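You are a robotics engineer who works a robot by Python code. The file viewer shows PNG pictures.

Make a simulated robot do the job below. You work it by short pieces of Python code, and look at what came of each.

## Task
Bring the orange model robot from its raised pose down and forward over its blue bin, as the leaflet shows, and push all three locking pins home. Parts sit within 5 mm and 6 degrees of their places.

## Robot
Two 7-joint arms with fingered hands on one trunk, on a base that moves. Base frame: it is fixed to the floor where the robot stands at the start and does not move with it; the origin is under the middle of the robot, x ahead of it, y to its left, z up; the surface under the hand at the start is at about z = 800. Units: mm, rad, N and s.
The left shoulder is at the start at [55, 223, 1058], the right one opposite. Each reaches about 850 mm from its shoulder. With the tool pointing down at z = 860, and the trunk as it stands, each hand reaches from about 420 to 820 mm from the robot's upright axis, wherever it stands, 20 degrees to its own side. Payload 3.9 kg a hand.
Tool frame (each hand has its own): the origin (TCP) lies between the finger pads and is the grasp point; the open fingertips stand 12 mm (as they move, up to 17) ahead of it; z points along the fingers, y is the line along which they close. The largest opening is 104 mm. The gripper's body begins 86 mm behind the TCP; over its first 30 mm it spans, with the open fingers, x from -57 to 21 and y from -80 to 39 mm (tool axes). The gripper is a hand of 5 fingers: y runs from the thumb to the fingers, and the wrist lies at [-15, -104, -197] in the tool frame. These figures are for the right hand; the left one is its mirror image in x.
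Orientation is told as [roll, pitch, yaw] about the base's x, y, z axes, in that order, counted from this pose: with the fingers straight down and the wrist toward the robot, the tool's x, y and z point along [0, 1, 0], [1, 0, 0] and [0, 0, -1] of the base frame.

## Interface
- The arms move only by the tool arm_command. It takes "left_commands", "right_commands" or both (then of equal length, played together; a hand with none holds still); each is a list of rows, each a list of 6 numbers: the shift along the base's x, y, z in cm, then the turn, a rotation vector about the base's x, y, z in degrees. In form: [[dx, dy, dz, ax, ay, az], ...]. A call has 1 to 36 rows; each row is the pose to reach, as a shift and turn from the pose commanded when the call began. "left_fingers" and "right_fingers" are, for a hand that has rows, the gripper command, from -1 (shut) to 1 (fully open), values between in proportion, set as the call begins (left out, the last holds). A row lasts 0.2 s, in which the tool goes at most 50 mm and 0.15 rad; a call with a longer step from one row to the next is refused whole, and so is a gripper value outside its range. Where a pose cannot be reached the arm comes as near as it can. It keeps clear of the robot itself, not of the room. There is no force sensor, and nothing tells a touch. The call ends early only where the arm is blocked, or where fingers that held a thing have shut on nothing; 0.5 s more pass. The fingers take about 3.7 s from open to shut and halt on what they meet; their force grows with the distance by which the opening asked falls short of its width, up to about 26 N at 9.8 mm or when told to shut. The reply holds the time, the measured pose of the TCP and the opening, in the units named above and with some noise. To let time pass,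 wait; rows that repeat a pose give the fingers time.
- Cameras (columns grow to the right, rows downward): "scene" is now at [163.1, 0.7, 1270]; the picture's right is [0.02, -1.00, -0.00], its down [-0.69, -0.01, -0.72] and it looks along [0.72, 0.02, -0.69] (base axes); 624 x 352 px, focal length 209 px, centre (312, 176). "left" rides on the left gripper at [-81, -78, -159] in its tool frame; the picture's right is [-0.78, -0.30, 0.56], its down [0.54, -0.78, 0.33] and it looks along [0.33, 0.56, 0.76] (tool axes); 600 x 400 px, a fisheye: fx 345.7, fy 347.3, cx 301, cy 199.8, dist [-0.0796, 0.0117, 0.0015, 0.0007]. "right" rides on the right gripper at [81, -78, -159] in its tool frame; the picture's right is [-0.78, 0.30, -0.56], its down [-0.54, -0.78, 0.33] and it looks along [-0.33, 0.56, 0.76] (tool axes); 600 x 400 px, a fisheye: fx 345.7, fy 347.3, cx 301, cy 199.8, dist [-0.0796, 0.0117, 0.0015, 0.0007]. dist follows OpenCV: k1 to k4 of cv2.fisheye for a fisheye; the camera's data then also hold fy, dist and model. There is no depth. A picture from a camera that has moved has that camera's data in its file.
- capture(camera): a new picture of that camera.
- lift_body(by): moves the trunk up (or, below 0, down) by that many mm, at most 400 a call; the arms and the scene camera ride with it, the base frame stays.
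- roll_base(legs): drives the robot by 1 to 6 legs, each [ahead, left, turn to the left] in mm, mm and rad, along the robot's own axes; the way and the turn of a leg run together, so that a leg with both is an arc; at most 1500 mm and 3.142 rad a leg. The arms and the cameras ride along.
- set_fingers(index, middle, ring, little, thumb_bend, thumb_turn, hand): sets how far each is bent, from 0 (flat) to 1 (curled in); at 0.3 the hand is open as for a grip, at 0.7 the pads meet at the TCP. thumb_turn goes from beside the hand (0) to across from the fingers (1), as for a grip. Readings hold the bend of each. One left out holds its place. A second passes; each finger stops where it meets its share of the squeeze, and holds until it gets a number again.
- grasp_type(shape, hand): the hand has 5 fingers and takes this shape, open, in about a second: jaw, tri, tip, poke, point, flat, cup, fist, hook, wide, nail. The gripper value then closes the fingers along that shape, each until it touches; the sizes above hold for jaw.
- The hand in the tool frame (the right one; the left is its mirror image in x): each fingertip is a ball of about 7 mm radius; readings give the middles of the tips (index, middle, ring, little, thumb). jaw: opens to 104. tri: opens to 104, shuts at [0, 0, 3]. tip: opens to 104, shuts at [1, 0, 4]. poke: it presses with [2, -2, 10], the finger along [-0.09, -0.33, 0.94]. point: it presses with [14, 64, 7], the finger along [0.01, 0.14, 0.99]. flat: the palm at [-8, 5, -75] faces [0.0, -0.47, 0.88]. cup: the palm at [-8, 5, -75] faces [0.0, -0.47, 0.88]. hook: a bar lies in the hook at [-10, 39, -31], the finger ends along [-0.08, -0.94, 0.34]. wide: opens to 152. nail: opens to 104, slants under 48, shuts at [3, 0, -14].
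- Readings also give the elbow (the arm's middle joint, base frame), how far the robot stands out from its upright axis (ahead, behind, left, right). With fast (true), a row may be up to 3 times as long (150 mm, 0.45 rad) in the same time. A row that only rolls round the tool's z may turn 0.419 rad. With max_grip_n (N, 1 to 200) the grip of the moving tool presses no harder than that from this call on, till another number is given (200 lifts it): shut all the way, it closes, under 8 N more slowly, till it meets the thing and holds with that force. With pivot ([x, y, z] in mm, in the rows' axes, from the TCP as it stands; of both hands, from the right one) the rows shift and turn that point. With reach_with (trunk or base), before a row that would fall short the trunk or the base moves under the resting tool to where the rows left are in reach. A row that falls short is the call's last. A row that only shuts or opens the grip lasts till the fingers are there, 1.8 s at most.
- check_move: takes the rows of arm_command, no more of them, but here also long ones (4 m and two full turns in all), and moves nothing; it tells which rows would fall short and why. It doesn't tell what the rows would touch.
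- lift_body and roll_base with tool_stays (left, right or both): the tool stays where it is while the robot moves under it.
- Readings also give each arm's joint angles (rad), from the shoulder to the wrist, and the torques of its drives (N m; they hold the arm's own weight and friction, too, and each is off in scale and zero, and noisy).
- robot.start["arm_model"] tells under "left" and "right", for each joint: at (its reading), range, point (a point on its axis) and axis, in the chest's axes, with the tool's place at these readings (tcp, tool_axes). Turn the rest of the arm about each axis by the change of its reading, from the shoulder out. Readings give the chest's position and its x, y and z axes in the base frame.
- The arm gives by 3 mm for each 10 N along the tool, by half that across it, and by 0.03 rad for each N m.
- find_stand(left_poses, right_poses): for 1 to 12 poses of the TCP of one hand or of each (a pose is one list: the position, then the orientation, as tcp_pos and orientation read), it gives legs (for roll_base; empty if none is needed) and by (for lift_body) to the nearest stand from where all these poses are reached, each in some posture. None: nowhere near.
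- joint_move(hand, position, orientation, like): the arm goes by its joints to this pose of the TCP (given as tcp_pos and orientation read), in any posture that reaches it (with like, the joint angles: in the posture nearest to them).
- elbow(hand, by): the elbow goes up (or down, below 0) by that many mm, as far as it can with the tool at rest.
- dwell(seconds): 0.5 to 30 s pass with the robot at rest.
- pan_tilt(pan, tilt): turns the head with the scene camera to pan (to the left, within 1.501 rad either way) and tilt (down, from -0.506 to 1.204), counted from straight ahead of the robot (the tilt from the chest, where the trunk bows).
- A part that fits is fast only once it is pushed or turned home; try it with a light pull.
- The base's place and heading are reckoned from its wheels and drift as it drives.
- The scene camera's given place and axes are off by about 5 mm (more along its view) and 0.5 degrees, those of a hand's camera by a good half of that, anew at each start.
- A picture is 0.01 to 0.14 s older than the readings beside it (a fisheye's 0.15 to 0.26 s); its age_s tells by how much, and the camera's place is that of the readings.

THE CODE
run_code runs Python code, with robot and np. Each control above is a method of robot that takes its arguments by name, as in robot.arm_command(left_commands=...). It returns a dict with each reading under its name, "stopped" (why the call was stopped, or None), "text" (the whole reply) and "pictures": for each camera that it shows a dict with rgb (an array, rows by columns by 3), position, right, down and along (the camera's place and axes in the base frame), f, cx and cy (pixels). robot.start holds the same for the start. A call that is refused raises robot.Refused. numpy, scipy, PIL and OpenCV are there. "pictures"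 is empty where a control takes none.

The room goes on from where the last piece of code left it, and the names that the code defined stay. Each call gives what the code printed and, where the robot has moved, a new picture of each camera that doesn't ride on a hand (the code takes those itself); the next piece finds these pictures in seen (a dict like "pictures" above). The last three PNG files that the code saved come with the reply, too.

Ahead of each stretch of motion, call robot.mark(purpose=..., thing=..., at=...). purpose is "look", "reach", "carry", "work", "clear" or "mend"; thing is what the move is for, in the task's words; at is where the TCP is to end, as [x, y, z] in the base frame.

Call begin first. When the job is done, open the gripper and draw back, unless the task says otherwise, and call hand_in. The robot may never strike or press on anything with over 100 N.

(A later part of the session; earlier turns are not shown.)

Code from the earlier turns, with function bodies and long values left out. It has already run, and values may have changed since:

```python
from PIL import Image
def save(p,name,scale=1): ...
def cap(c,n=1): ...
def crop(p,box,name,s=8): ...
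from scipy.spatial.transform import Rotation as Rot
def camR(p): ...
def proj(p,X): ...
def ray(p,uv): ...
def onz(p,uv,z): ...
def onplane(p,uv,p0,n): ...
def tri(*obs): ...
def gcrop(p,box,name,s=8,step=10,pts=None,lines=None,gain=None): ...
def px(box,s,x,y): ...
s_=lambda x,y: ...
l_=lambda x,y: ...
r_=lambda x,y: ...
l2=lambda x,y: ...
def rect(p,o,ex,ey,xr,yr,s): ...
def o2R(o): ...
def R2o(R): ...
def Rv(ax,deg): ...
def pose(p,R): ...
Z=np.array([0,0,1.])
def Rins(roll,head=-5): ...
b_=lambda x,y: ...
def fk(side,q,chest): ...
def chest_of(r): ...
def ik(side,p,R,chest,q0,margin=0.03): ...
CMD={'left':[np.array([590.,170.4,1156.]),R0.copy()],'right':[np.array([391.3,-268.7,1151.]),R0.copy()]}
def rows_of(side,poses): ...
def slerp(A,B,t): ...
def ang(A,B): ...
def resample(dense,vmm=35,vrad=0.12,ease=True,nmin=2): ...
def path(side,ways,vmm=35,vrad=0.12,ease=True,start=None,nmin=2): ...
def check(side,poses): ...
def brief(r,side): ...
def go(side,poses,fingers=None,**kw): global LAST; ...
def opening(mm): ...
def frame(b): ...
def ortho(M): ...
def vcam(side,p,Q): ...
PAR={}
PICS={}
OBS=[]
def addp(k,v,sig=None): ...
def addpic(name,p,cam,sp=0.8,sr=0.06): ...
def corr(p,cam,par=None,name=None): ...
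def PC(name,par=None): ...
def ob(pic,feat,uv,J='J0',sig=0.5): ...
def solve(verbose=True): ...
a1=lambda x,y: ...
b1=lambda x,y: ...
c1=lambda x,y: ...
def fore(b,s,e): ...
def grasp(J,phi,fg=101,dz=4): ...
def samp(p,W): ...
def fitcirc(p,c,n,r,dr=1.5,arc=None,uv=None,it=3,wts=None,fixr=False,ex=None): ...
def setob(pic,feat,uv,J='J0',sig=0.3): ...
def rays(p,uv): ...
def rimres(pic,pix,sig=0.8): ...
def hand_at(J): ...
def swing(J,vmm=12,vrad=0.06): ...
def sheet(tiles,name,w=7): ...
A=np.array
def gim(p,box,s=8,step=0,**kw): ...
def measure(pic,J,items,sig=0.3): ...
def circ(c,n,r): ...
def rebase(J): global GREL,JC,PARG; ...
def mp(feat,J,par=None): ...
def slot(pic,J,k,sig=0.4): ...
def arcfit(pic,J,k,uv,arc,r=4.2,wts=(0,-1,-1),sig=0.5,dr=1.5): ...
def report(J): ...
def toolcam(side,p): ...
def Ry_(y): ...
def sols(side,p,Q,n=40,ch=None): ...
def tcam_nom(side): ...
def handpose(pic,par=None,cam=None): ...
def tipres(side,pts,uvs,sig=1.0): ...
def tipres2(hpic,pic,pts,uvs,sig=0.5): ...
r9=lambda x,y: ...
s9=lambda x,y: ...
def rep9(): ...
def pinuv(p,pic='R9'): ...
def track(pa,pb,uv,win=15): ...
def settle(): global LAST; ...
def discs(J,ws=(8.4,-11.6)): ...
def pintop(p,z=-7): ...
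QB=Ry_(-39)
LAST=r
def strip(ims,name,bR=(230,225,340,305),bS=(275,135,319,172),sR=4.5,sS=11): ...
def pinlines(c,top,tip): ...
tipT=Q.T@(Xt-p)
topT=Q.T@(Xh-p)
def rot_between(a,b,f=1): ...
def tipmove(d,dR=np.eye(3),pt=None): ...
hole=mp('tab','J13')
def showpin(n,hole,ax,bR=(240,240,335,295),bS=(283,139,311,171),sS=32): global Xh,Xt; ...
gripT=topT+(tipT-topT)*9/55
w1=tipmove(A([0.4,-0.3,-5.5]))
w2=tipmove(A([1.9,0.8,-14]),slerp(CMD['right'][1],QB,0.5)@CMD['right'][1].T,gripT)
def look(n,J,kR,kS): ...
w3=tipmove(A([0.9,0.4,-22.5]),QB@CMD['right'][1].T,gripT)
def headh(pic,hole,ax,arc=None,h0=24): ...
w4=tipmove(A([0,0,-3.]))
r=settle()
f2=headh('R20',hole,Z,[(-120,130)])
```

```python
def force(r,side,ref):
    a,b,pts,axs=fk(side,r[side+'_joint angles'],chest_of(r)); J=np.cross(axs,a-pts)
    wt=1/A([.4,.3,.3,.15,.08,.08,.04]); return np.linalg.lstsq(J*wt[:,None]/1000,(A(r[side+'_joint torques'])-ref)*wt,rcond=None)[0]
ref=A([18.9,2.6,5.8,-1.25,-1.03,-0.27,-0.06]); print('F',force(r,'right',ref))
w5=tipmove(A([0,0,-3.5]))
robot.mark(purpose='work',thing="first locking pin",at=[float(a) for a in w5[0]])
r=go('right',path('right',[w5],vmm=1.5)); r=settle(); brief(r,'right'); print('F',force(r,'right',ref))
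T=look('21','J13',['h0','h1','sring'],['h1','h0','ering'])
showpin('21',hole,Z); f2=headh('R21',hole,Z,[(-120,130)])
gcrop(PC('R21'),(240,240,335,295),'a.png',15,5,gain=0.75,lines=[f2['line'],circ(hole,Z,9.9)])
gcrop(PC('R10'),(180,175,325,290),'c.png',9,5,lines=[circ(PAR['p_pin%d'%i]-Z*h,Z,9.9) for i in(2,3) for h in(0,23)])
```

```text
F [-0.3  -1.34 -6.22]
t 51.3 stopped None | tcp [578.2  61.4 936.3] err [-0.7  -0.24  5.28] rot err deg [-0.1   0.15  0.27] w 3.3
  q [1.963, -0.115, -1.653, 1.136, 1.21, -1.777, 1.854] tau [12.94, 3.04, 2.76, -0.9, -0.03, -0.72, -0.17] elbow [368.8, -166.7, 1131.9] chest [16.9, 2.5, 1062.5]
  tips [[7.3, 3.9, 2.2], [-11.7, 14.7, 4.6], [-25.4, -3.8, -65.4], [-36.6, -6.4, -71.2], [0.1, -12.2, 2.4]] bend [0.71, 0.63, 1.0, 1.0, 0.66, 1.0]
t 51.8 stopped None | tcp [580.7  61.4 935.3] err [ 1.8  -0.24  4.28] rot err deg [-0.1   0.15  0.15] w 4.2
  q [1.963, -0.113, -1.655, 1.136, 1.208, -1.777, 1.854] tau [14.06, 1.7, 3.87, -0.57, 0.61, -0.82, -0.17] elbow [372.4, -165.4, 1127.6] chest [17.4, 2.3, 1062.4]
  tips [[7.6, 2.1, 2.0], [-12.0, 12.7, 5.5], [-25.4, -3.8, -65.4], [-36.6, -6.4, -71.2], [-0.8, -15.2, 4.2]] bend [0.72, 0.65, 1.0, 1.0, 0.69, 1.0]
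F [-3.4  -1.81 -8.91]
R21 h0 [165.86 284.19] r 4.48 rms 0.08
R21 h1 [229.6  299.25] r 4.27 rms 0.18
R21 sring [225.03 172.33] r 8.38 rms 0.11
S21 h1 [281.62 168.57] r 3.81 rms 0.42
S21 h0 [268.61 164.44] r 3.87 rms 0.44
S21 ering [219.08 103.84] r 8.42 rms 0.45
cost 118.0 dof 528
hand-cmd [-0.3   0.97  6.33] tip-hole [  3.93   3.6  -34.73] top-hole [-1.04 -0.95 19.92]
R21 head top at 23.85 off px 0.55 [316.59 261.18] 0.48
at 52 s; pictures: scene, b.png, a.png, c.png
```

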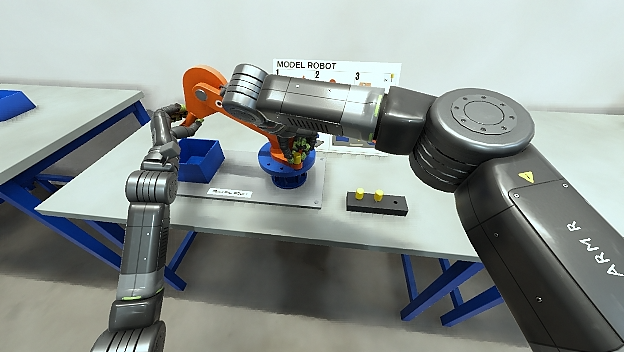

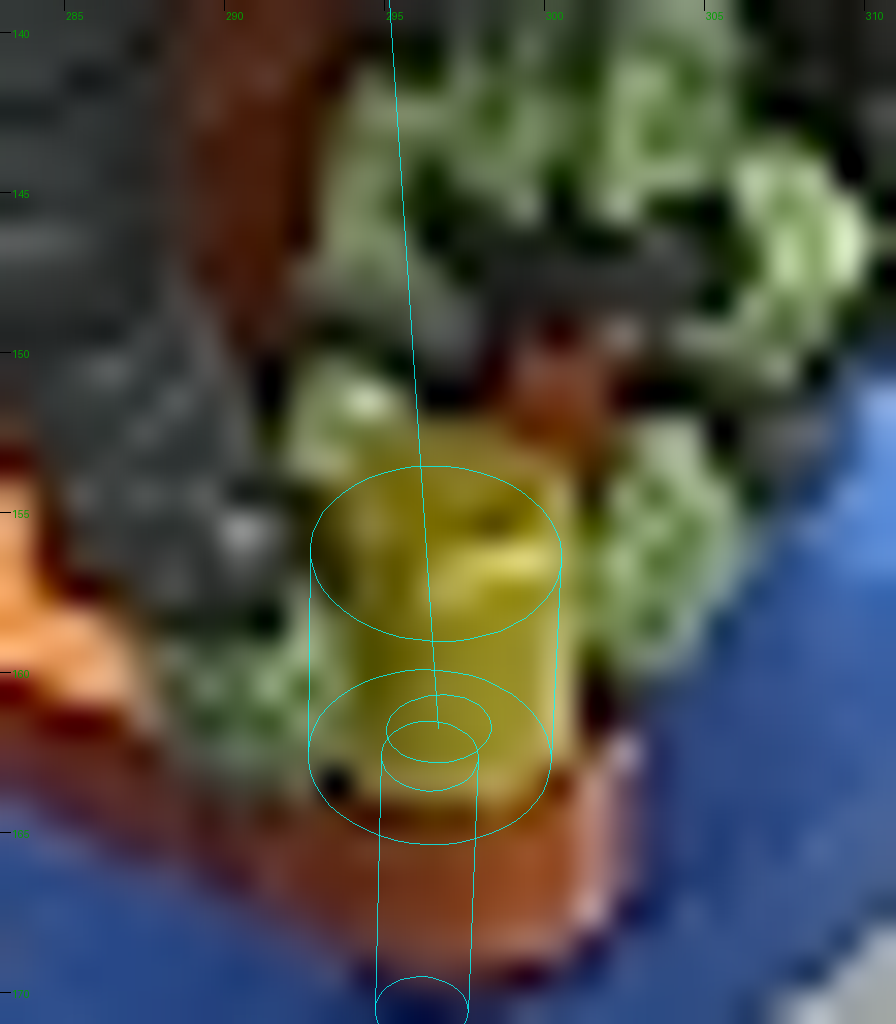

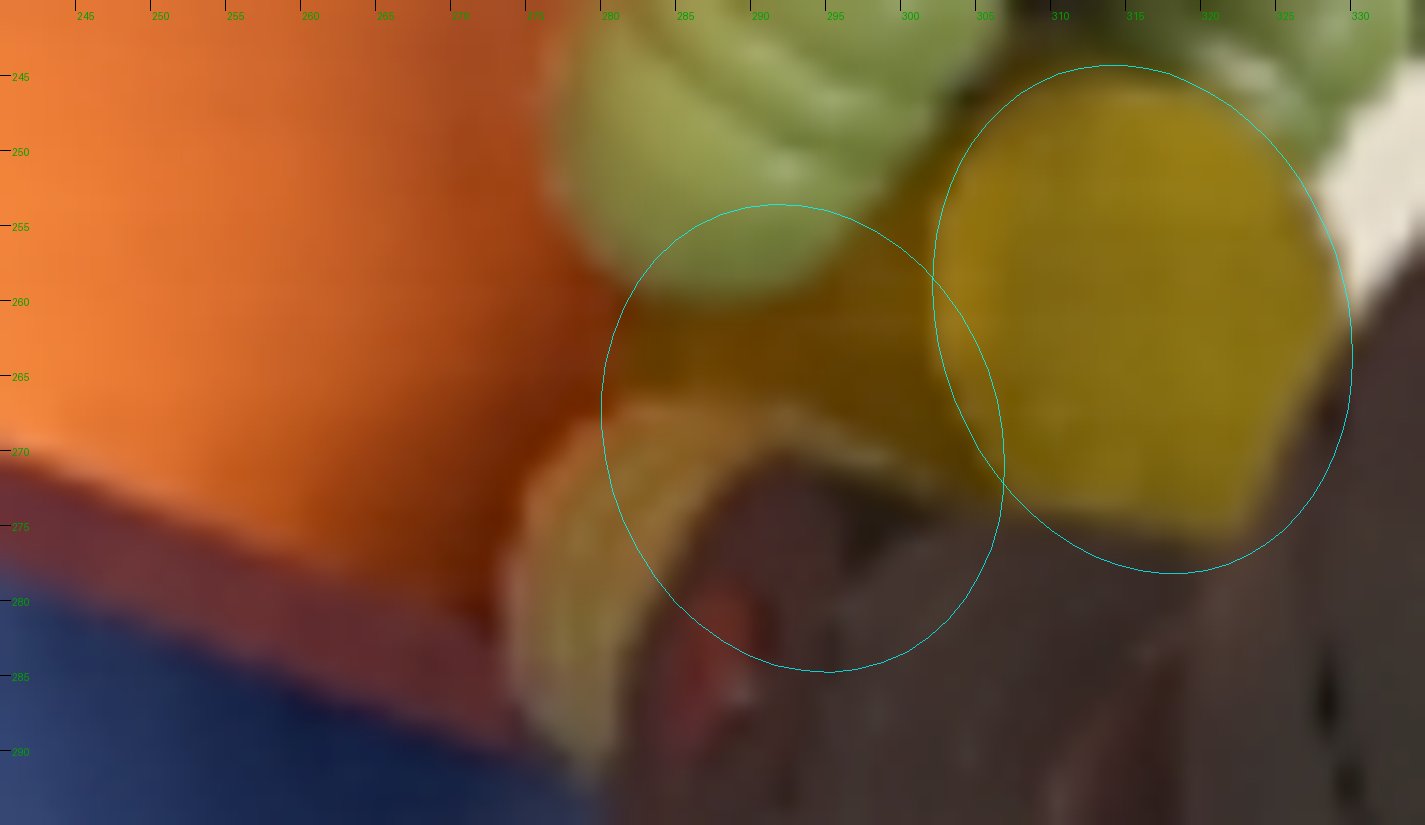

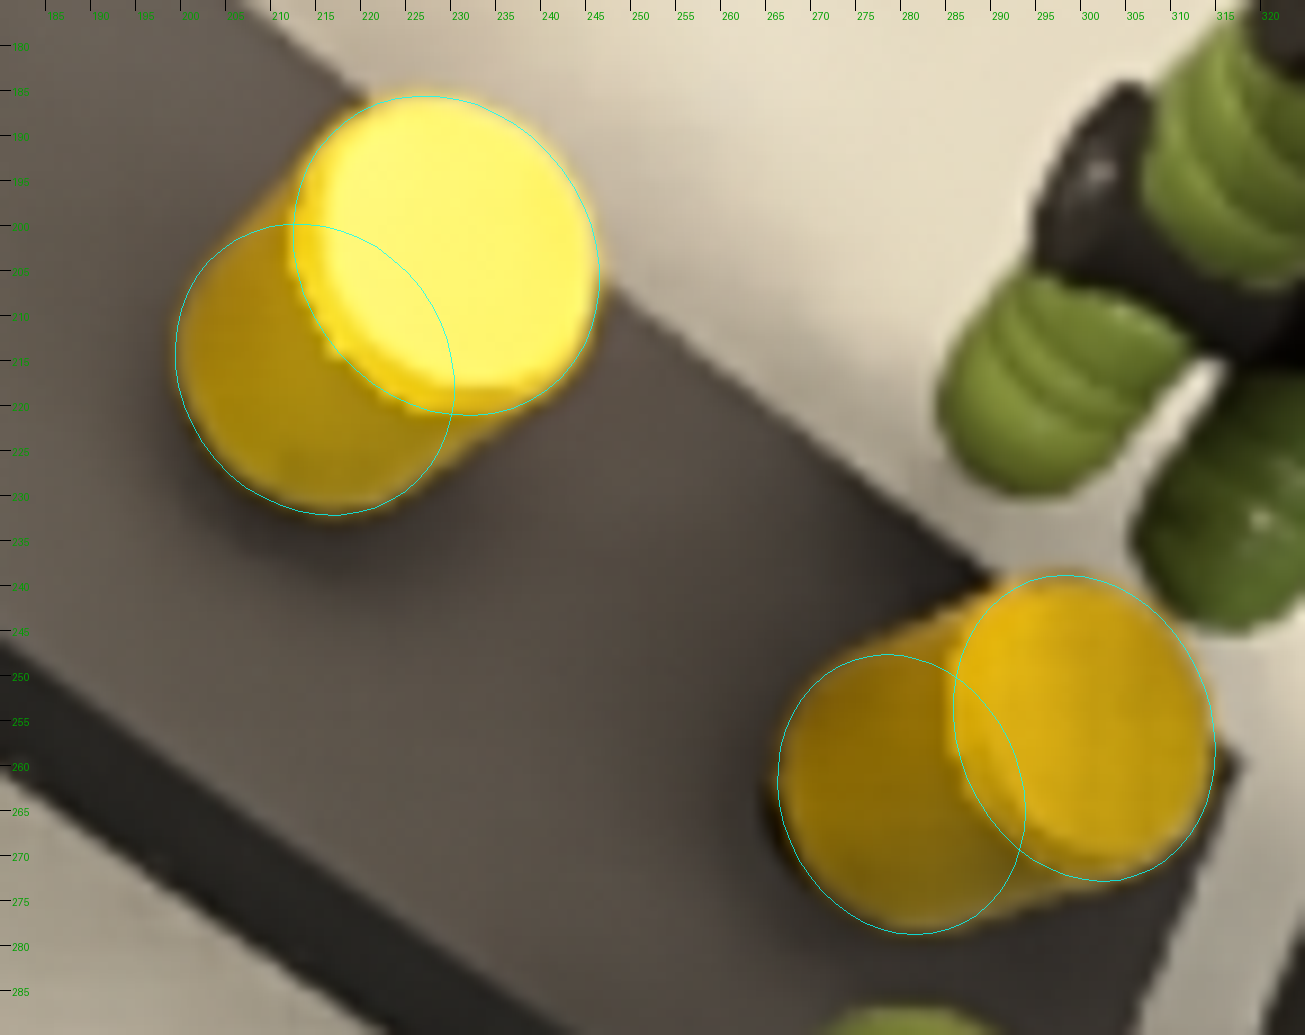

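```python
w6=tipmove(A([0,0,11.5]))
robot.mark(purpose='work',thing="first locking pin",at=[float(a) for a in w6[0]])
r=go('right',path('right',[w6],vmm=3),max_grip_n=3); r=settle(); brief(r,'right'); print('F',force(r,'right',ref))
T=look('22','J13',['h0','h1','sring'],['h1','h0','ering'])
showpin('22',hole,Z); f2=headh('R22',hole,Z,[(-120,130)])
gcrop(PC('R22'),(240,240,335,295),'a.png',15,5,gain=0.75,lines=[circ(hole+24*Z,Z,9.9),circ(hole,Z,9.9)])
```

```text
t 53.4 stopped None | tcp [579.9  61.5 941.5] err [ 1.   -0.14 -1.02] rot err deg [-0.03  0.32  0.15] w 5.5
  q [1.972, -0.115, -1.644, 1.133, 1.213, -1.785, 1.845] tau [20.05, 2.78, 6.31, -1.35, -1.1, -0.61, -0.09] elbow [369.4, -167.1, 1132.0] chest [20.0, 1.7, 1061.9]
  tips [[8.5, 4.5, 1.7], [-13.1, 14.2, 5.1], [-25.4, -3.8, -65.4], [-36.6, -6.4, -71.2], [-1.1, -13.8, 3.7]] bend [0.71, 0.64, 1.0, 1.0, 0.66, 1.0]
t 53.9 stopped None | tcp [580.   61.4 941.5] err [ 1.1  -0.24 -1.02] rot err deg [-0.03  0.32  0.15] w 5.3
  q [1.972, -0.113, -1.644, 1.134, 1.213, -1.785, 1.845] tau [19.5, 2.62, 6.2, -1.51, -1.14, -0.59, -0.1] elbow [369.4, -167.1, 1132.0] chest [20.0, 1.8, 1061.9]
  tips [[8.5, 4.5, 1.7], [-13.1, 14.2, 5.1], [-25.4, -3.8, -65.4], [-36.6, -6.4, -71.2], [-1.1, -13.8, 3.7]] bend [0.72, 0.64, 1.0, 1.0, 0.66, 1.0]
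F [-0.79 -0.95  1.81]
R22 h0 [162.85 286.37] r 4.6 rms 0.09
R22 h1 [225.27 300.85] r 4.44 rms 0.1
R22 sring [217.7  180.52] r 8.49 rms 0.12
S22 h1 [281.6  168.54] r 3.99 rms 0.37
S22 h0 [268.6  164.46] r 3.83 rms 0.43
S22 ering [219.02 103.92] r 8.35 rms 0.45
cost 121.4 dof 540
hand-cmd [0.47 0.21 0.11] tip-hole [  4.52   2.9  -29.46] top-hole [-0.24 -1.73 25.2 ]
R22 head top at 23.2 off px 1.24 [309.58 264.08] 0.48
at 54 s; pictures: scene, b.png, a.png
```

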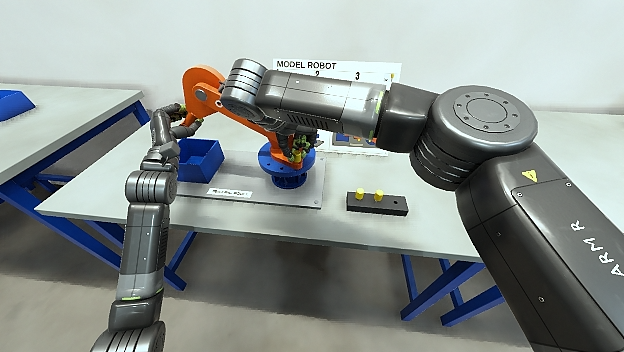

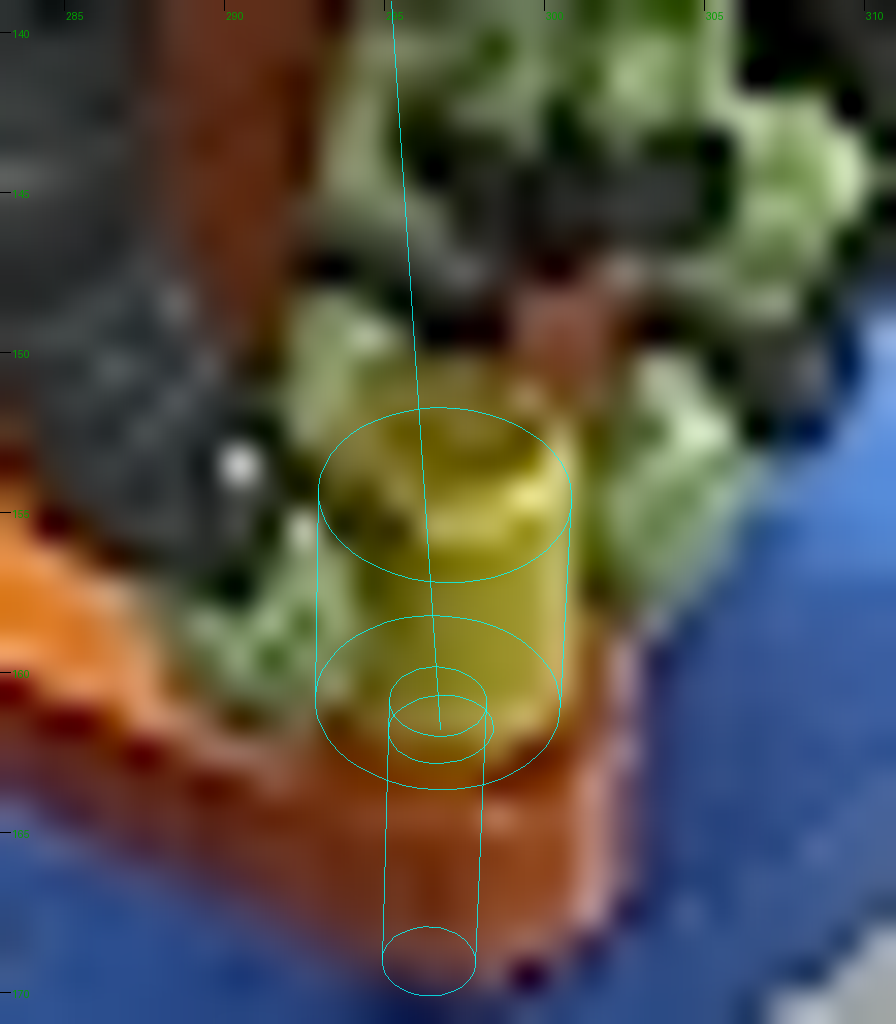

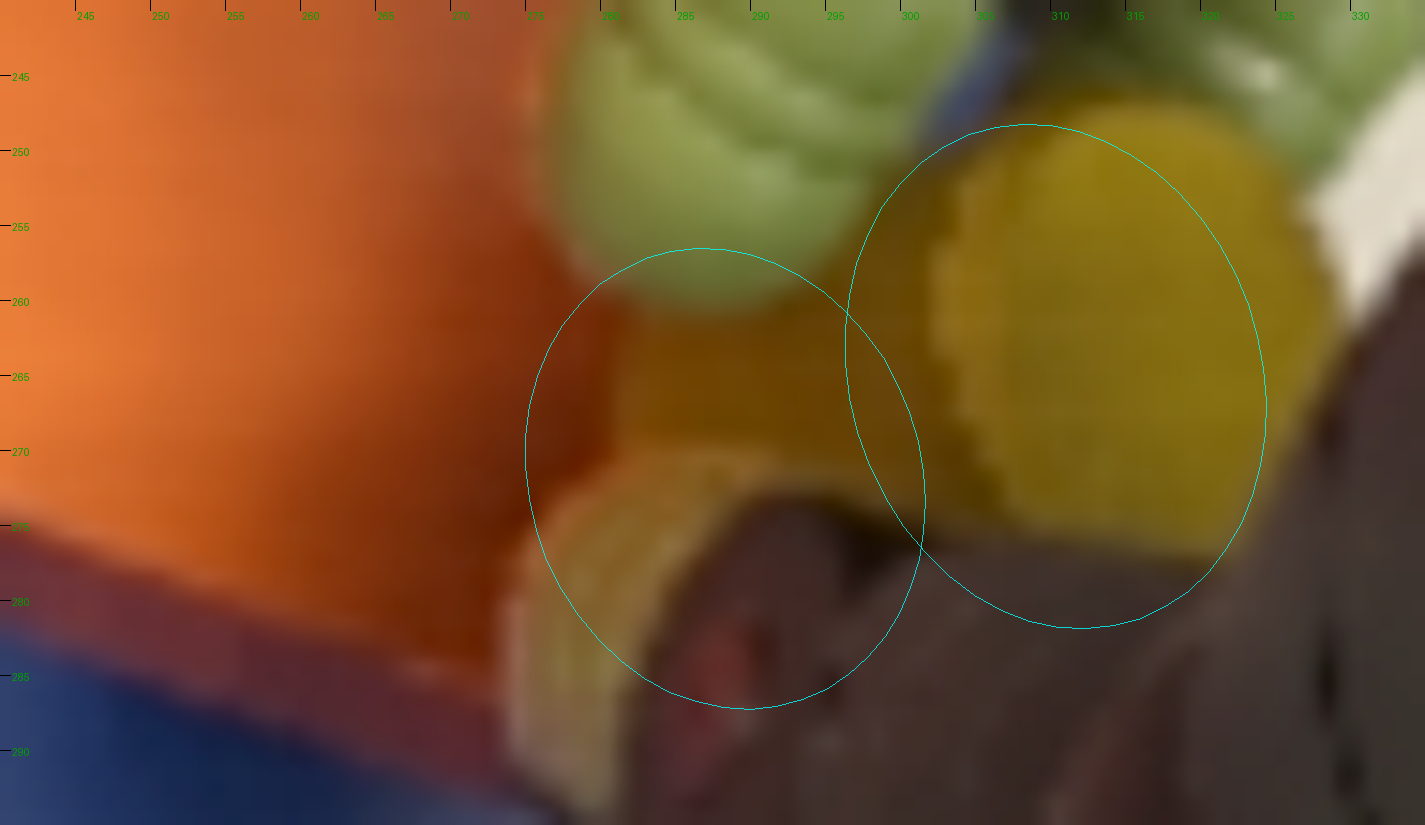

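```python
w7=tipmove(A([-0.3,0.3,-9.5]))
robot.mark(purpose='work',thing="first locking pin",at=[float(a) for a in w7[0]])
r=go('right',path('right',[w7],vmm=3),max_grip_n=8); print('F',force(r,'right',ref))
w8=(w7[0]+A([-1,0,45]),QB)
robot.mark(purpose='clear',thing="first locking pin",at=[float(a) for a in w8[0]])
r=robot.set_fingers(index=0.69,middle=0.59,thumb_bend=0.56,hand='right'); brief(r,'right')
r=go('right',path('right',[w8],vmm=12)); r=settle()
T=look('23','J13',['h0','h1','sring','s0'],['h1','h0','ering','sring'])
hole=mp('tab','J13'); f2=headh('R23',hole,Z)
gcrop(PC('R23'),(230,245,305,305),'a.png',17,5,gain=0.75,lines=[circ(hole+24*Z,Z,9.9),circ(hole+Z,Z,9.9)])
gcrop(PC('S23'),(275,130,315,175),'b.png',24,5,gain=0.75,lines=[circ(hole+24*Z,Z,9.9),circ(hole+Z,Z,9.9)])
```

```text
t 55.5 stopped None | tcp [579.3  62.  933.4] err [0.7  0.06 0.38] rot err deg [-0.1   0.15  0.15] w 4.6
  q [1.96, -0.115, -1.649, 1.14, 1.203, -1.782, 1.857] tau [16.28, 1.54, 5.08, -0.73, 0.25, -0.52, -0.18] elbow [370.2, -162.0, 1130.7] chest [19.7, 1.7, 1062.0]
  tips [[6.1, 4.7, 2.4], [-13.1, 14.2, 5.1], [-25.4, -3.8, -65.4], [-36.6, -6.4, -71.2], [-1.1, -13.8, 3.7]] bend [0.71, 0.63, 1.0, 1.0, 0.65, 1.0]
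F [-3.17 -0.42 -4.96]
t 56.8 stopped None | tcp [578.3  63.6 933.6] err [-0.3   1.66  0.58] rot err deg [-0.11  0.23  0.15] w 19.5
  q [1.96, -0.119, -1.649, 1.136, 1.204, -1.782, 1.855] tau [16.73, 2.09, 4.92, -1.15, -0.64, -0.44, -0.08] elbow [369.6, -165.4, 1126.8] chest [17.9, 2.4, 1062.5]
  tips [[8.0, 7.6, 3.3], [-12.2, 20.6, 3.9], [-25.4, -3.8, -65.4], [-36.6, -6.4, -71.2], [-3.1, -26.2, 2.8]] bend [0.7, 0.6, 1.0, 1.0, 0.58, 1.0]
t 58.5 stopped None | tcp [577.5  62.8 976.2] err [-0.1   0.86 -1.82] rot err deg [-0.03  0.32  0.15] w 19.5
  q [2.026, -0.127, -1.62, 1.093, 1.246, -1.815, 1.799] tau [19.15, 2.87, 5.88, -1.17, -0.95, -0.33, -0.07] elbow [360.5, -160.8, 1152.3] chest [18.4, 1.6, 1063.7]
  tips [[7.1, 7.7, 2.7], [-11.3, 21.0, 3.8], [-25.4, -3.8, -65.4], [-36.6, -6.4, -71.2], [-3.1, -26.2, 2.8]] bend [0.7, 0.59, 1.0, 1.0, 0.58, 1.0]
R23 h0 [154.42 289.03] r 4.62 rms 0.13
R23 h1 [208.36 301.86] r 4.47 rms 0.18
R23 sring [191.78 207.28] r 8.75 rms 0.22
R23 s0 [274.27 151.9 ] r 4.07 rms 0.22
S23 h1 [281.9  169.19] r 3.35 rms 0.21
S23 h0 [268.95 165.05] r 3.34 rms 0.36
S23 ering [219.52 104.91] r 8.51 rms 0.25
S23 sring [267.77 129.27] r 8.55 rms 0.3
cost 123.6 dof 556
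R23 head top at 22.1 off px 0.23 [279.   272.52] 0.28
at 59 s; pictures: scene, a.png, b.png
```

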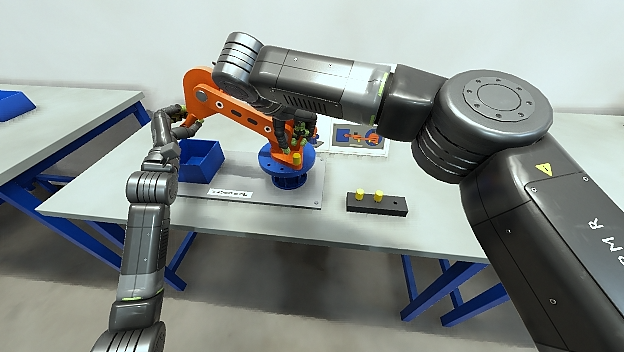

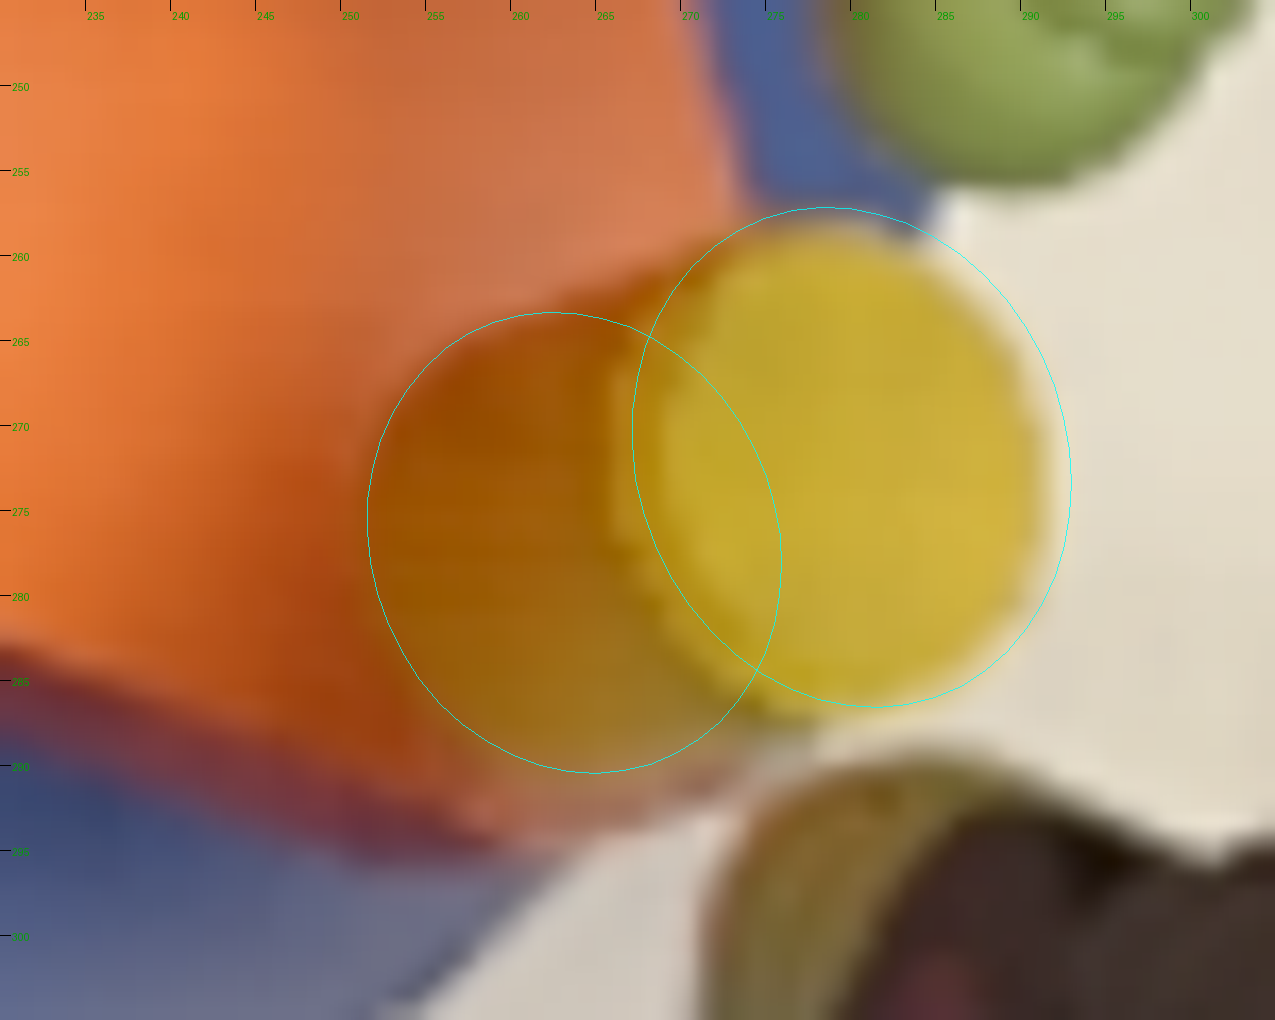

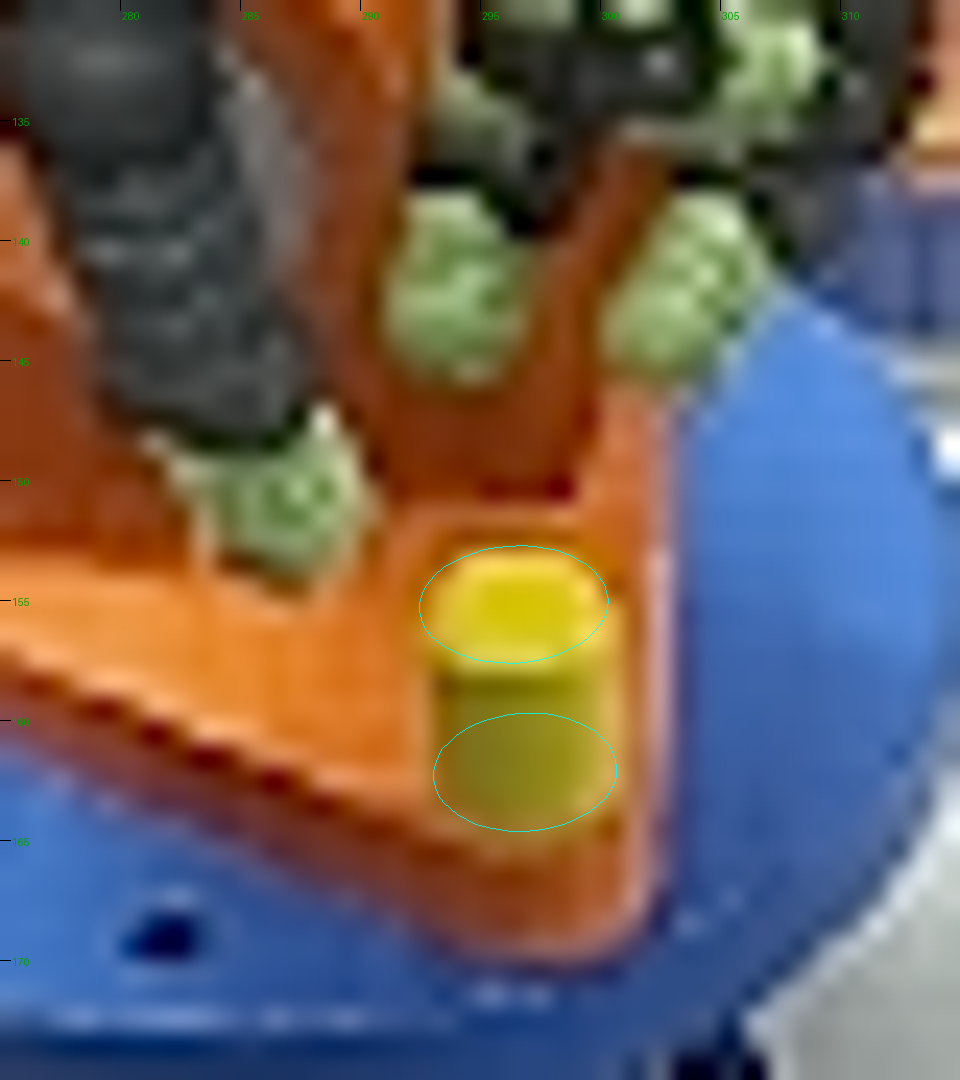

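```python
def lookL(n,J,prev='L10',ks=('tab','h1','h0','shub','sring','ering','ehub')):
    a=cap('left',6); addpic('L'+n,a,'left',1,.07)
    g={o[1]:o[2] for o in OBS if o[0]==prev}; pa=PICS[prev][0]
    T=measure('L'+n,J,[('ehub',track(pa,a,[g['ehub']],81)[0]),('ering',track(pa,a,[g['ering']],51)[0])])
    arcfit('L'+n,J,'e0',track(pa,a,[g['e0']],25)[0],None,r=4.1,dr=1); slot('L'+n,J,'slot2')
    ob('L'+n,'cb',track(pa,a,[g['cb']],21)[0],J,0.8)
lookL('23','J13'); solve(False); report('J13'); print(PAR['as0'],PAR['J0'],PAR['ae0'],PAR['ae1'],PAR['ae2'],PAR['wd'],PAR['wf'])
JF='J13'; u,w=frame(PAR[JF][0]); pin2=PAR['p_pin2']; CH=chest_of(LAST)
for roll in [-20,-35,-50,-65,-80]:
    for k in ['sring','ering']:
        Q=Rins(roll,PAR[JF][0]-90)
        ps=[(pin2+Z*50,Ry_(20)),(pin2-Z*5,Ry_(20)),(pin2+Z*50,Ry_(20)),(mp(k,JF)+w*90,Q),(mp(k,JF)+w*10,Q)]
        print(roll,k,check('right',ps).split('\n')[0])
        q=np.array(LAST['right_joint angles'])
        for p,Q in path('right',ps): q,e=ik('right',p,Q,CH,q)
        print('   ',q,round(e,1),fk('right',q,CH)[2][[3,5]].round().tolist(),vcam('right',p,Q)['position'].round())
print(PC('L23')['position'])
```

```text
L23 ehub [456.21 144.99] r 13.04 rms 0.24
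L23 ering [521.29 214.11] r 8.67 rms 0.04
L23 e0 [449.98 242.45] 4.172294960161827 0.16816130312527736
cost 144.6 dof 566
  big L23 slot2 [-1.61 -0.07]
J13 [85.07 61.26 47.69] misalign base [0.23] sh 1.26 el [3.46] | from start 70.34497906519093 61.09759868946725 48.65965626190231
{'tab': [575.0, 56.8, 922.8], 'sring': [608.6, 127.5, 999.7], 'ering': [617.7, 232.6, 1057.5]}
[0.02] [14.73  0.16 35.26] [54.79] [100.11] [144.82] [7.71] [27.4]
-20 sring every row is in reach
    [ 1.75 -0.11 -2.08  1.49 -0.53 -1.74  1.66] 0.0 [[380.0, -168.0, 1054.0], [398.0, 96.0, 907.0]] [444. 191. 899.]
-20 ering every row is in reach
    [ 1.7  -0.36 -1.87  1.11 -0.55 -1.51  1.52] 0.0 [[356.0, -87.0, 1044.0], [407.0, 201.0, 964.0]] [454. 296. 956.]
-35 sring every row is in reach
    [ 1.82 -0.05 -2.11  1.59 -0.49 -1.61  1.47] 0.0 [[382.0, -186.0, 1079.0], [396.0, 73.0, 923.0]] [442. 164. 889.]
-35 ering every row is in reach
    [ 1.92 -0.35 -2.07  1.24 -0.27 -1.46  1.46] 0.0 [[355.0, -92.0, 1107.0], [405.0, 178.0, 981.0]] [451. 269. 947.]
-50 sring every row is in reach
    [ 1.9  -0.01 -2.12  1.68 -0.42 -1.47  1.27] 0.0 [[381.0, -201.0, 1104.0], [394.0, 56.0, 944.0]] [440. 134. 887.]
-50 ering every row is in reach
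    [ 2.01 -0.3  -2.08  1.34 -0.18 -1.32  1.27] 0.0 [[355.0, -107.0, 1135.0], [404.0, 161.0, 1002.0]] [449. 239. 945.]
-65 sring every row is in reach
    [ 1.97  0.03 -2.12  1.74 -0.31 -1.31  1.05] 0.0 [[377.0, -213.0, 1127.0], [394.0, 45.0, 969.0]] [437. 106. 893.]
-65 ering every row is in reach
    [ 2.07 -0.25 -2.05  1.4  -0.08 -1.17  1.02] 0.0 [[354.0, -121.0, 1155.0], [403.0, 150.0, 1027.0]] [446. 211. 951.]
-80 sring every row is in reach
    [ 2.04  0.05 -2.1   1.77 -0.16 -1.16  0.8 ] 0.0 [[372.0, -221.0, 1148.0], [393.0, 40.0, 996.0]] [435.  80. 906.]
-80 ering every row is in reach
    [ 2.12 -0.23 -2.01  1.42  0.08 -1.02  0.73] 0.0 [[351.0, -130.0, 1171.0], [402.0, 145.0, 1054.0]] [444. 185. 964.]
[ 479.48  278.4  1039.18]
at 59 s; pictures: scene
```

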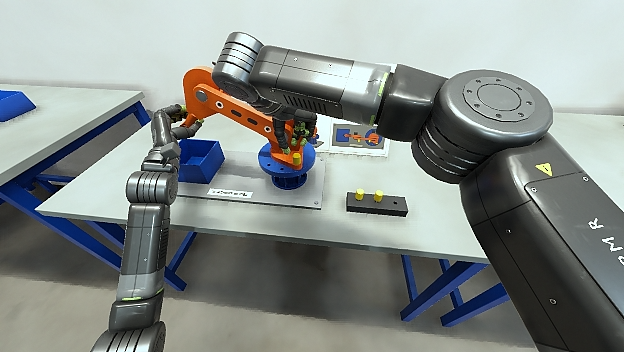

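```python
def newstate(n,prev):
    addp('J'+n,PAR[prev]); OBS[:]=[(o[0],o[1],o[2],'J'+n,o[4]) if o[0][1:]==n else o for o in OBS]
newstate('23','J13'); solve(False); report('J13'); report('J23')
brief(LAST,'left'); print(handpose('L23')[0]-CMD['left'][0],handpose('L10')[0]-CMD['left'][0])
for n in['10','23']:
    E,Q=fore(*PAR['J'+n]); p,H=handpose('L'+n); print(Q.T@(p-E),np.degrees(Rot.from_matrix(Q.T@H).as_rotvec()))
out=Image.new('RGB',(1400,1400))
out.paste(gim(PICS['L10'][0],(200,100,600,300),3.5,20,gain=.7),(0,0)); out.paste(gim(PICS['L23'][0],(200,100,600,300),3.5,20,gain=.7),(0,700)); out.save('a.png')
```

```text
cost 143.4 dof 563
  big L23 slot2 [-1.53 -0.13]
J13 [85.12 61.16 49.  ] misalign base [0.24] sh 1.16 el [2.04] | from start 70.36968697056356 60.996151219875884 47.24918183348388
{'tab': [575.0, 56.8, 922.8], 'sring': [608.6, 127.6, 999.7], 'ering': [617.6, 232.5, 1057.7]}
J23 [85.16 61.34 47.68] misalign base [0.28] sh 1.34 el [3.54] | from start 70.40960487219093 61.17426638495687 48.746225848794424
{'tab': [575.0, 56.8, 922.8], 'sring': [608.6, 127.6, 999.6], 'ering': [617.5, 232.7, 1057.3]}
t 59.0 stopped None | tcp [ 663.2  329.2 1001.5] err [ 0.2   3.   -2.67] rot err deg [0.14 0.04 0.12] w 14.9
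  q [0.565, 0.347, 0.08, 1.833, 0.054, -0.438, 1.115] tau [13.04, 6.81, 5.02, 6.97, -0.38, 1.52, 0.39] elbow [195.7, 332.4, 781.9] chest [18.4, 1.6, 1063.7]
  tips [[-5.0, 10.9, 3.2], [11.9, 11.1, 3.2], [28.2, 17.0, -2.0], [43.2, 27.1, -12.1], [0.7, -14.4, 1.8]] bend [0.68, 0.68, 0.64, 0.56, 0.63, 1.0]
[-0.13  1.51 -1.7 ] [-0.38  0.02 -2.22]
[98.84 -2.81  8.77] [18.8  -2.79  1.76]
[97.36 -3.17  9.82] [18.68 -3.43  0.6 ]
at 59 s; pictures: a.png
```

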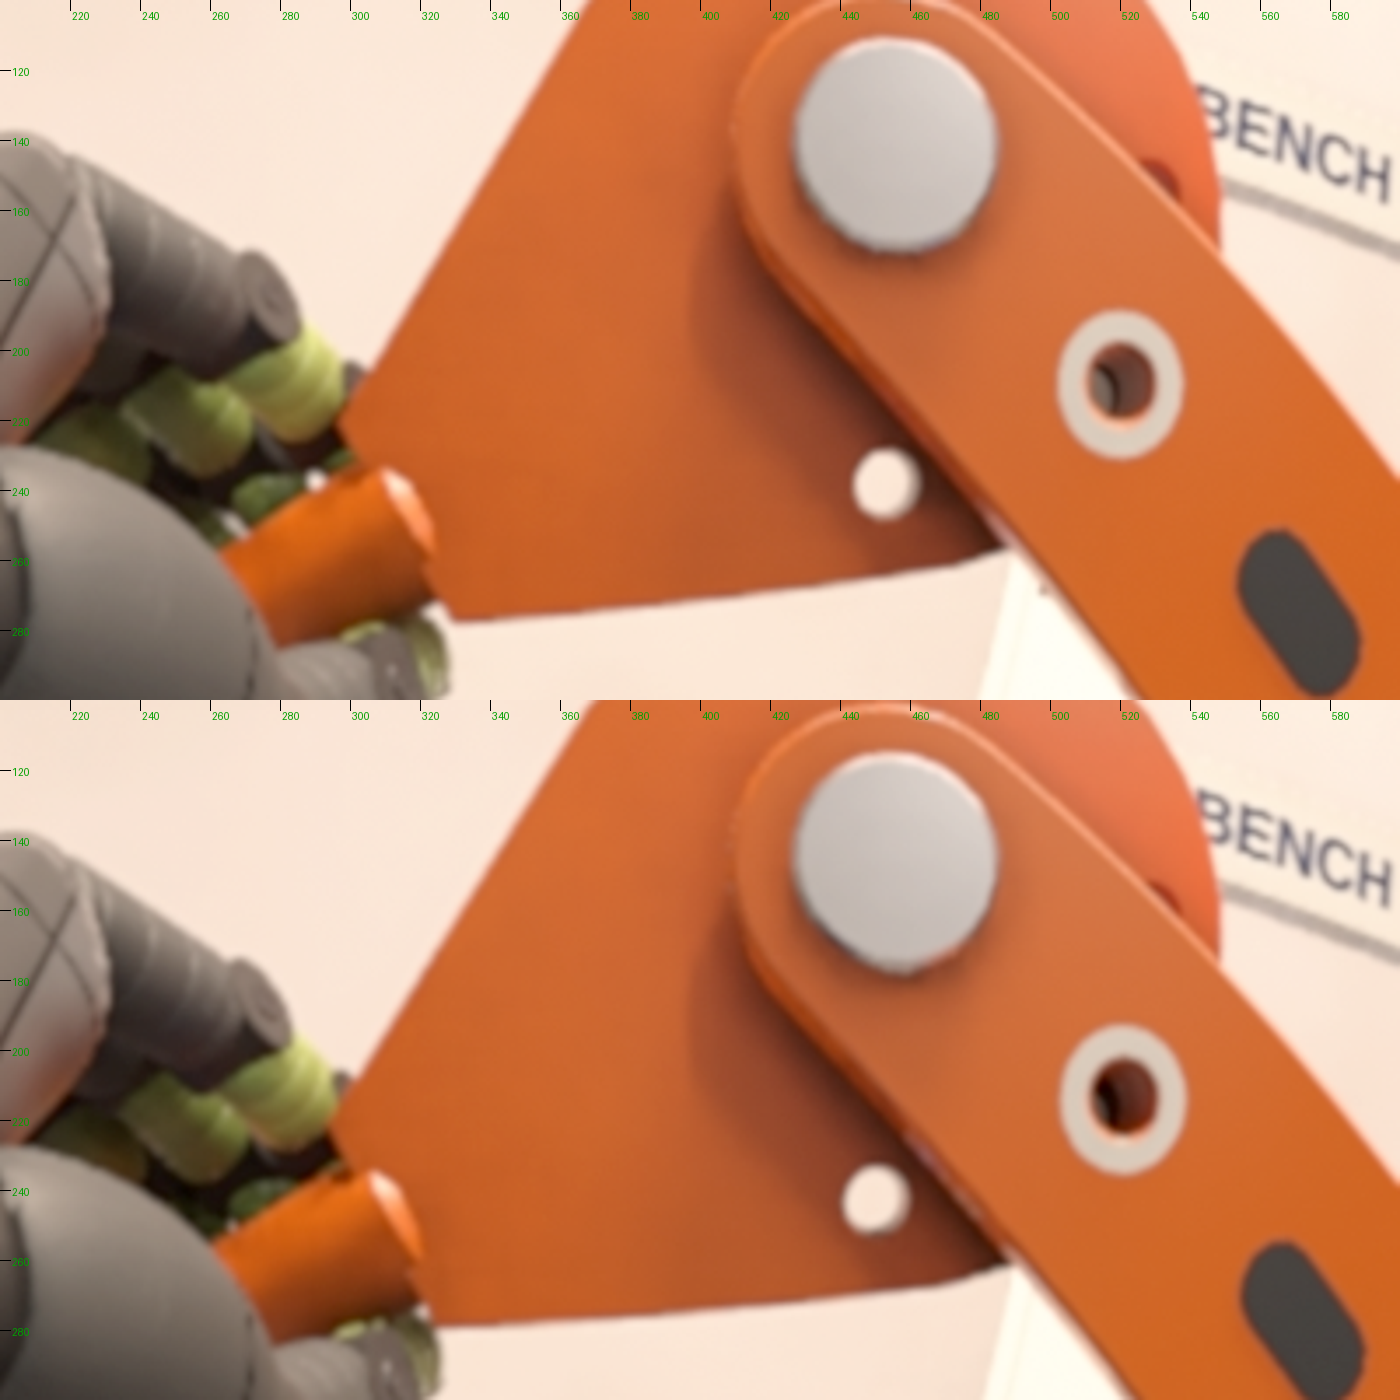

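```python
pin2=PAR['p_pin2'].copy(); print(pin2,PAR['p_pin3'])
Q2=Ry_(20); g2=pin2+A([0,0,-5.2])
P_=path('right',[(A([560,-30,975]),Ry_(-18)),(g2+A([1,6,40]),Ry_(16)),(g2,Q2)],vmm=28,vrad=0.1)
txt=check('right',P_); print(len(P_),txt)
if txt.startswith('every'):
    robot.mark(purpose='reach',thing="second locking pin",at=[float(a) for a in g2])
    r=go('right',P_,fingers=opening(38),max_grip_n=6); r=settle(); brief(r,'right')
    R24=cap('right',6); addpic('R24',R24,'right',1,.07)
    for i in(1,2):
        f=fitcirc(PC('R24'),PAR['p_pin%d'%i],Z,9.6,dr=2.2,it=7); print(f['uv'],f['r'],f['rms']); setob('R24','pin%d'%i,f['uv'],sig=0.5)
    solve(False); p,Q=handpose('R24'); print('hand-cmd',p-CMD['right'][0],'pin in tool',Q.T@(PAR['p_pin2']-p))
    gcrop(PC('R24'),(150,150,400,350),'a.png',5,10,lines=[circ(PAR['p_pin%d'%i]-Z*h,Z,9.9) for i in(1,2) for h in(0,22)])
```

```text
[ 529.75 -160.44  860.53] [ 525.23 -210.32  860.51]
14 every row is in reach
right fingertips at the last pose, as now bent (base frame): [[535.0, -151.0, 852.0], [553.0, -164.0, 851.0], [534.0, -185.0, 921.0], [537.0, -197.0, 926.0], [506.0, -172.0, 852.0]]
t 62.2 stopped None | tcp [ 531.3 -160.2  855.6] err [1.55 0.24 0.27] rot err deg [-0.04  0.11 -0.  ] w 36.9
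  q [1.798, 0.899, -1.665, 1.977, 1.117, -1.056, 0.866] tau [15.17, 0.44, 8.18, -0.31, -0.71, 0.51, -0.03] elbow [271.4, -467.9, 1068.1] chest [18.9, 0.8, 1061.4]
  tips [[9.3, 25.4, 4.2], [-7.1, 26.3, 3.3], [-25.0, -6.4, -56.5], [-36.3, -9.0, -62.0], [0.0, -26.7, 3.2]] bend [0.55, 0.55, 0.95, 0.96, 0.56, 1.0]
t 62.7 stopped None | tcp [ 531.2 -160.3  855.7] err [1.45 0.14 0.37] rot err deg [-0.02  0.23 -0.12] w 36.9
  q [1.798, 0.899, -1.665, 1.977, 1.117, -1.056, 0.867] tau [15.55, 0.0, 8.15, -0.58, -0.65, 0.64, -0.07] elbow [271.4, -467.9, 1068.1] chest [18.9, 0.8, 1061.4]
  tips [[9.3, 25.4, 4.2], [-7.1, 26.3, 3.3], [-25.0, -6.4, -56.5], [-36.3, -9.0, -62.0], [0.0, -26.7, 3.2]] bend [0.55, 0.55, 0.95, 0.96, 0.56, 1.0]
[247.14 188.02] 9.88098662436687 0.41527452123305036
[299.22 261.02] 9.98145063840862 0.2786120831070495
cost 144.0 dof 567
  big L23 slot2 [-1.53 -0.12]
hand-cmd [ 1.88 -0.72  0.77] pin in tool [ 1.25 -1.62 -4.4 ]
at 63 s; pictures: scene, a.png
```

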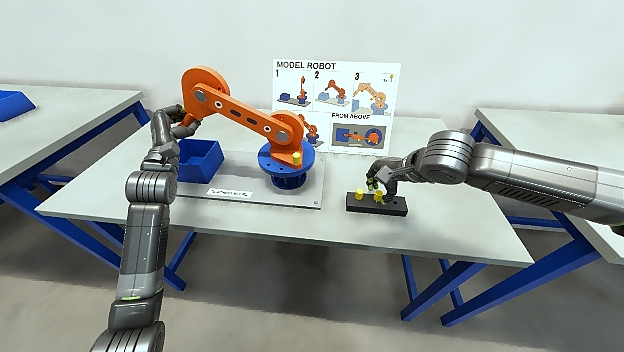

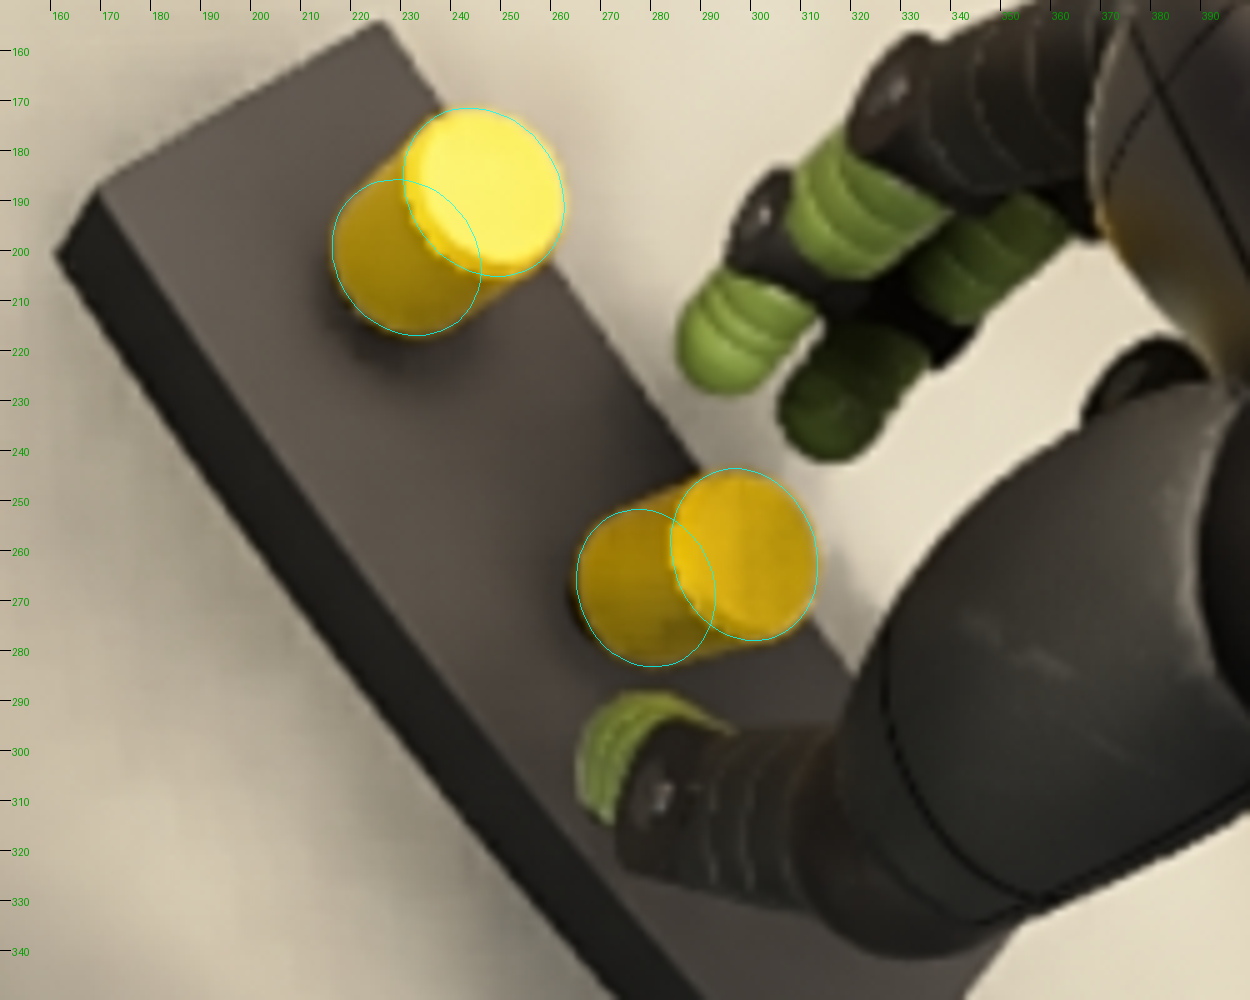

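```python
g2=g2+Q2@A([0.5,-1.8,0])
robot.mark(purpose='reach',thing="second locking pin",at=[float(a) for a in g2])
r=go('right',[(g2,Q2)]*2,fingers=-1,max_grip_n=6)
Ra=cap('right',3); Sa=cap('scene',2)
print(r['right_width'])
strip([(Ra,Sa)],'a.png',bS=(355,170,399,207))
```

```text
t 64.4 stopped None | tcp [ 529.7 -159.9  855.1] err [ 1.82  0.69 -0.23] rot err deg [-0.02  0.23 -0.12] w 9.4
  q [1.798, 0.901, -1.663, 1.988, 1.112, -1.063, 0.878] tau [15.21, -0.58, 7.65, -0.57, -0.49, 0.57, -0.09] elbow [271.4, -467.9, 1068.1] chest [18.9, 0.8, 1061.4]
  tips [[9.6, 12.6, 4.2], [-9.0, 11.7, 4.8], [-24.8, -6.8, -58.6], [-36.6, -7.6, -65.4], [-0.1, -15.6, 3.8]] bend [0.65, 0.65, 0.98, 0.99, 0.66, 1.0]
9.4
at 64 s; pictures: scene, a.png
```

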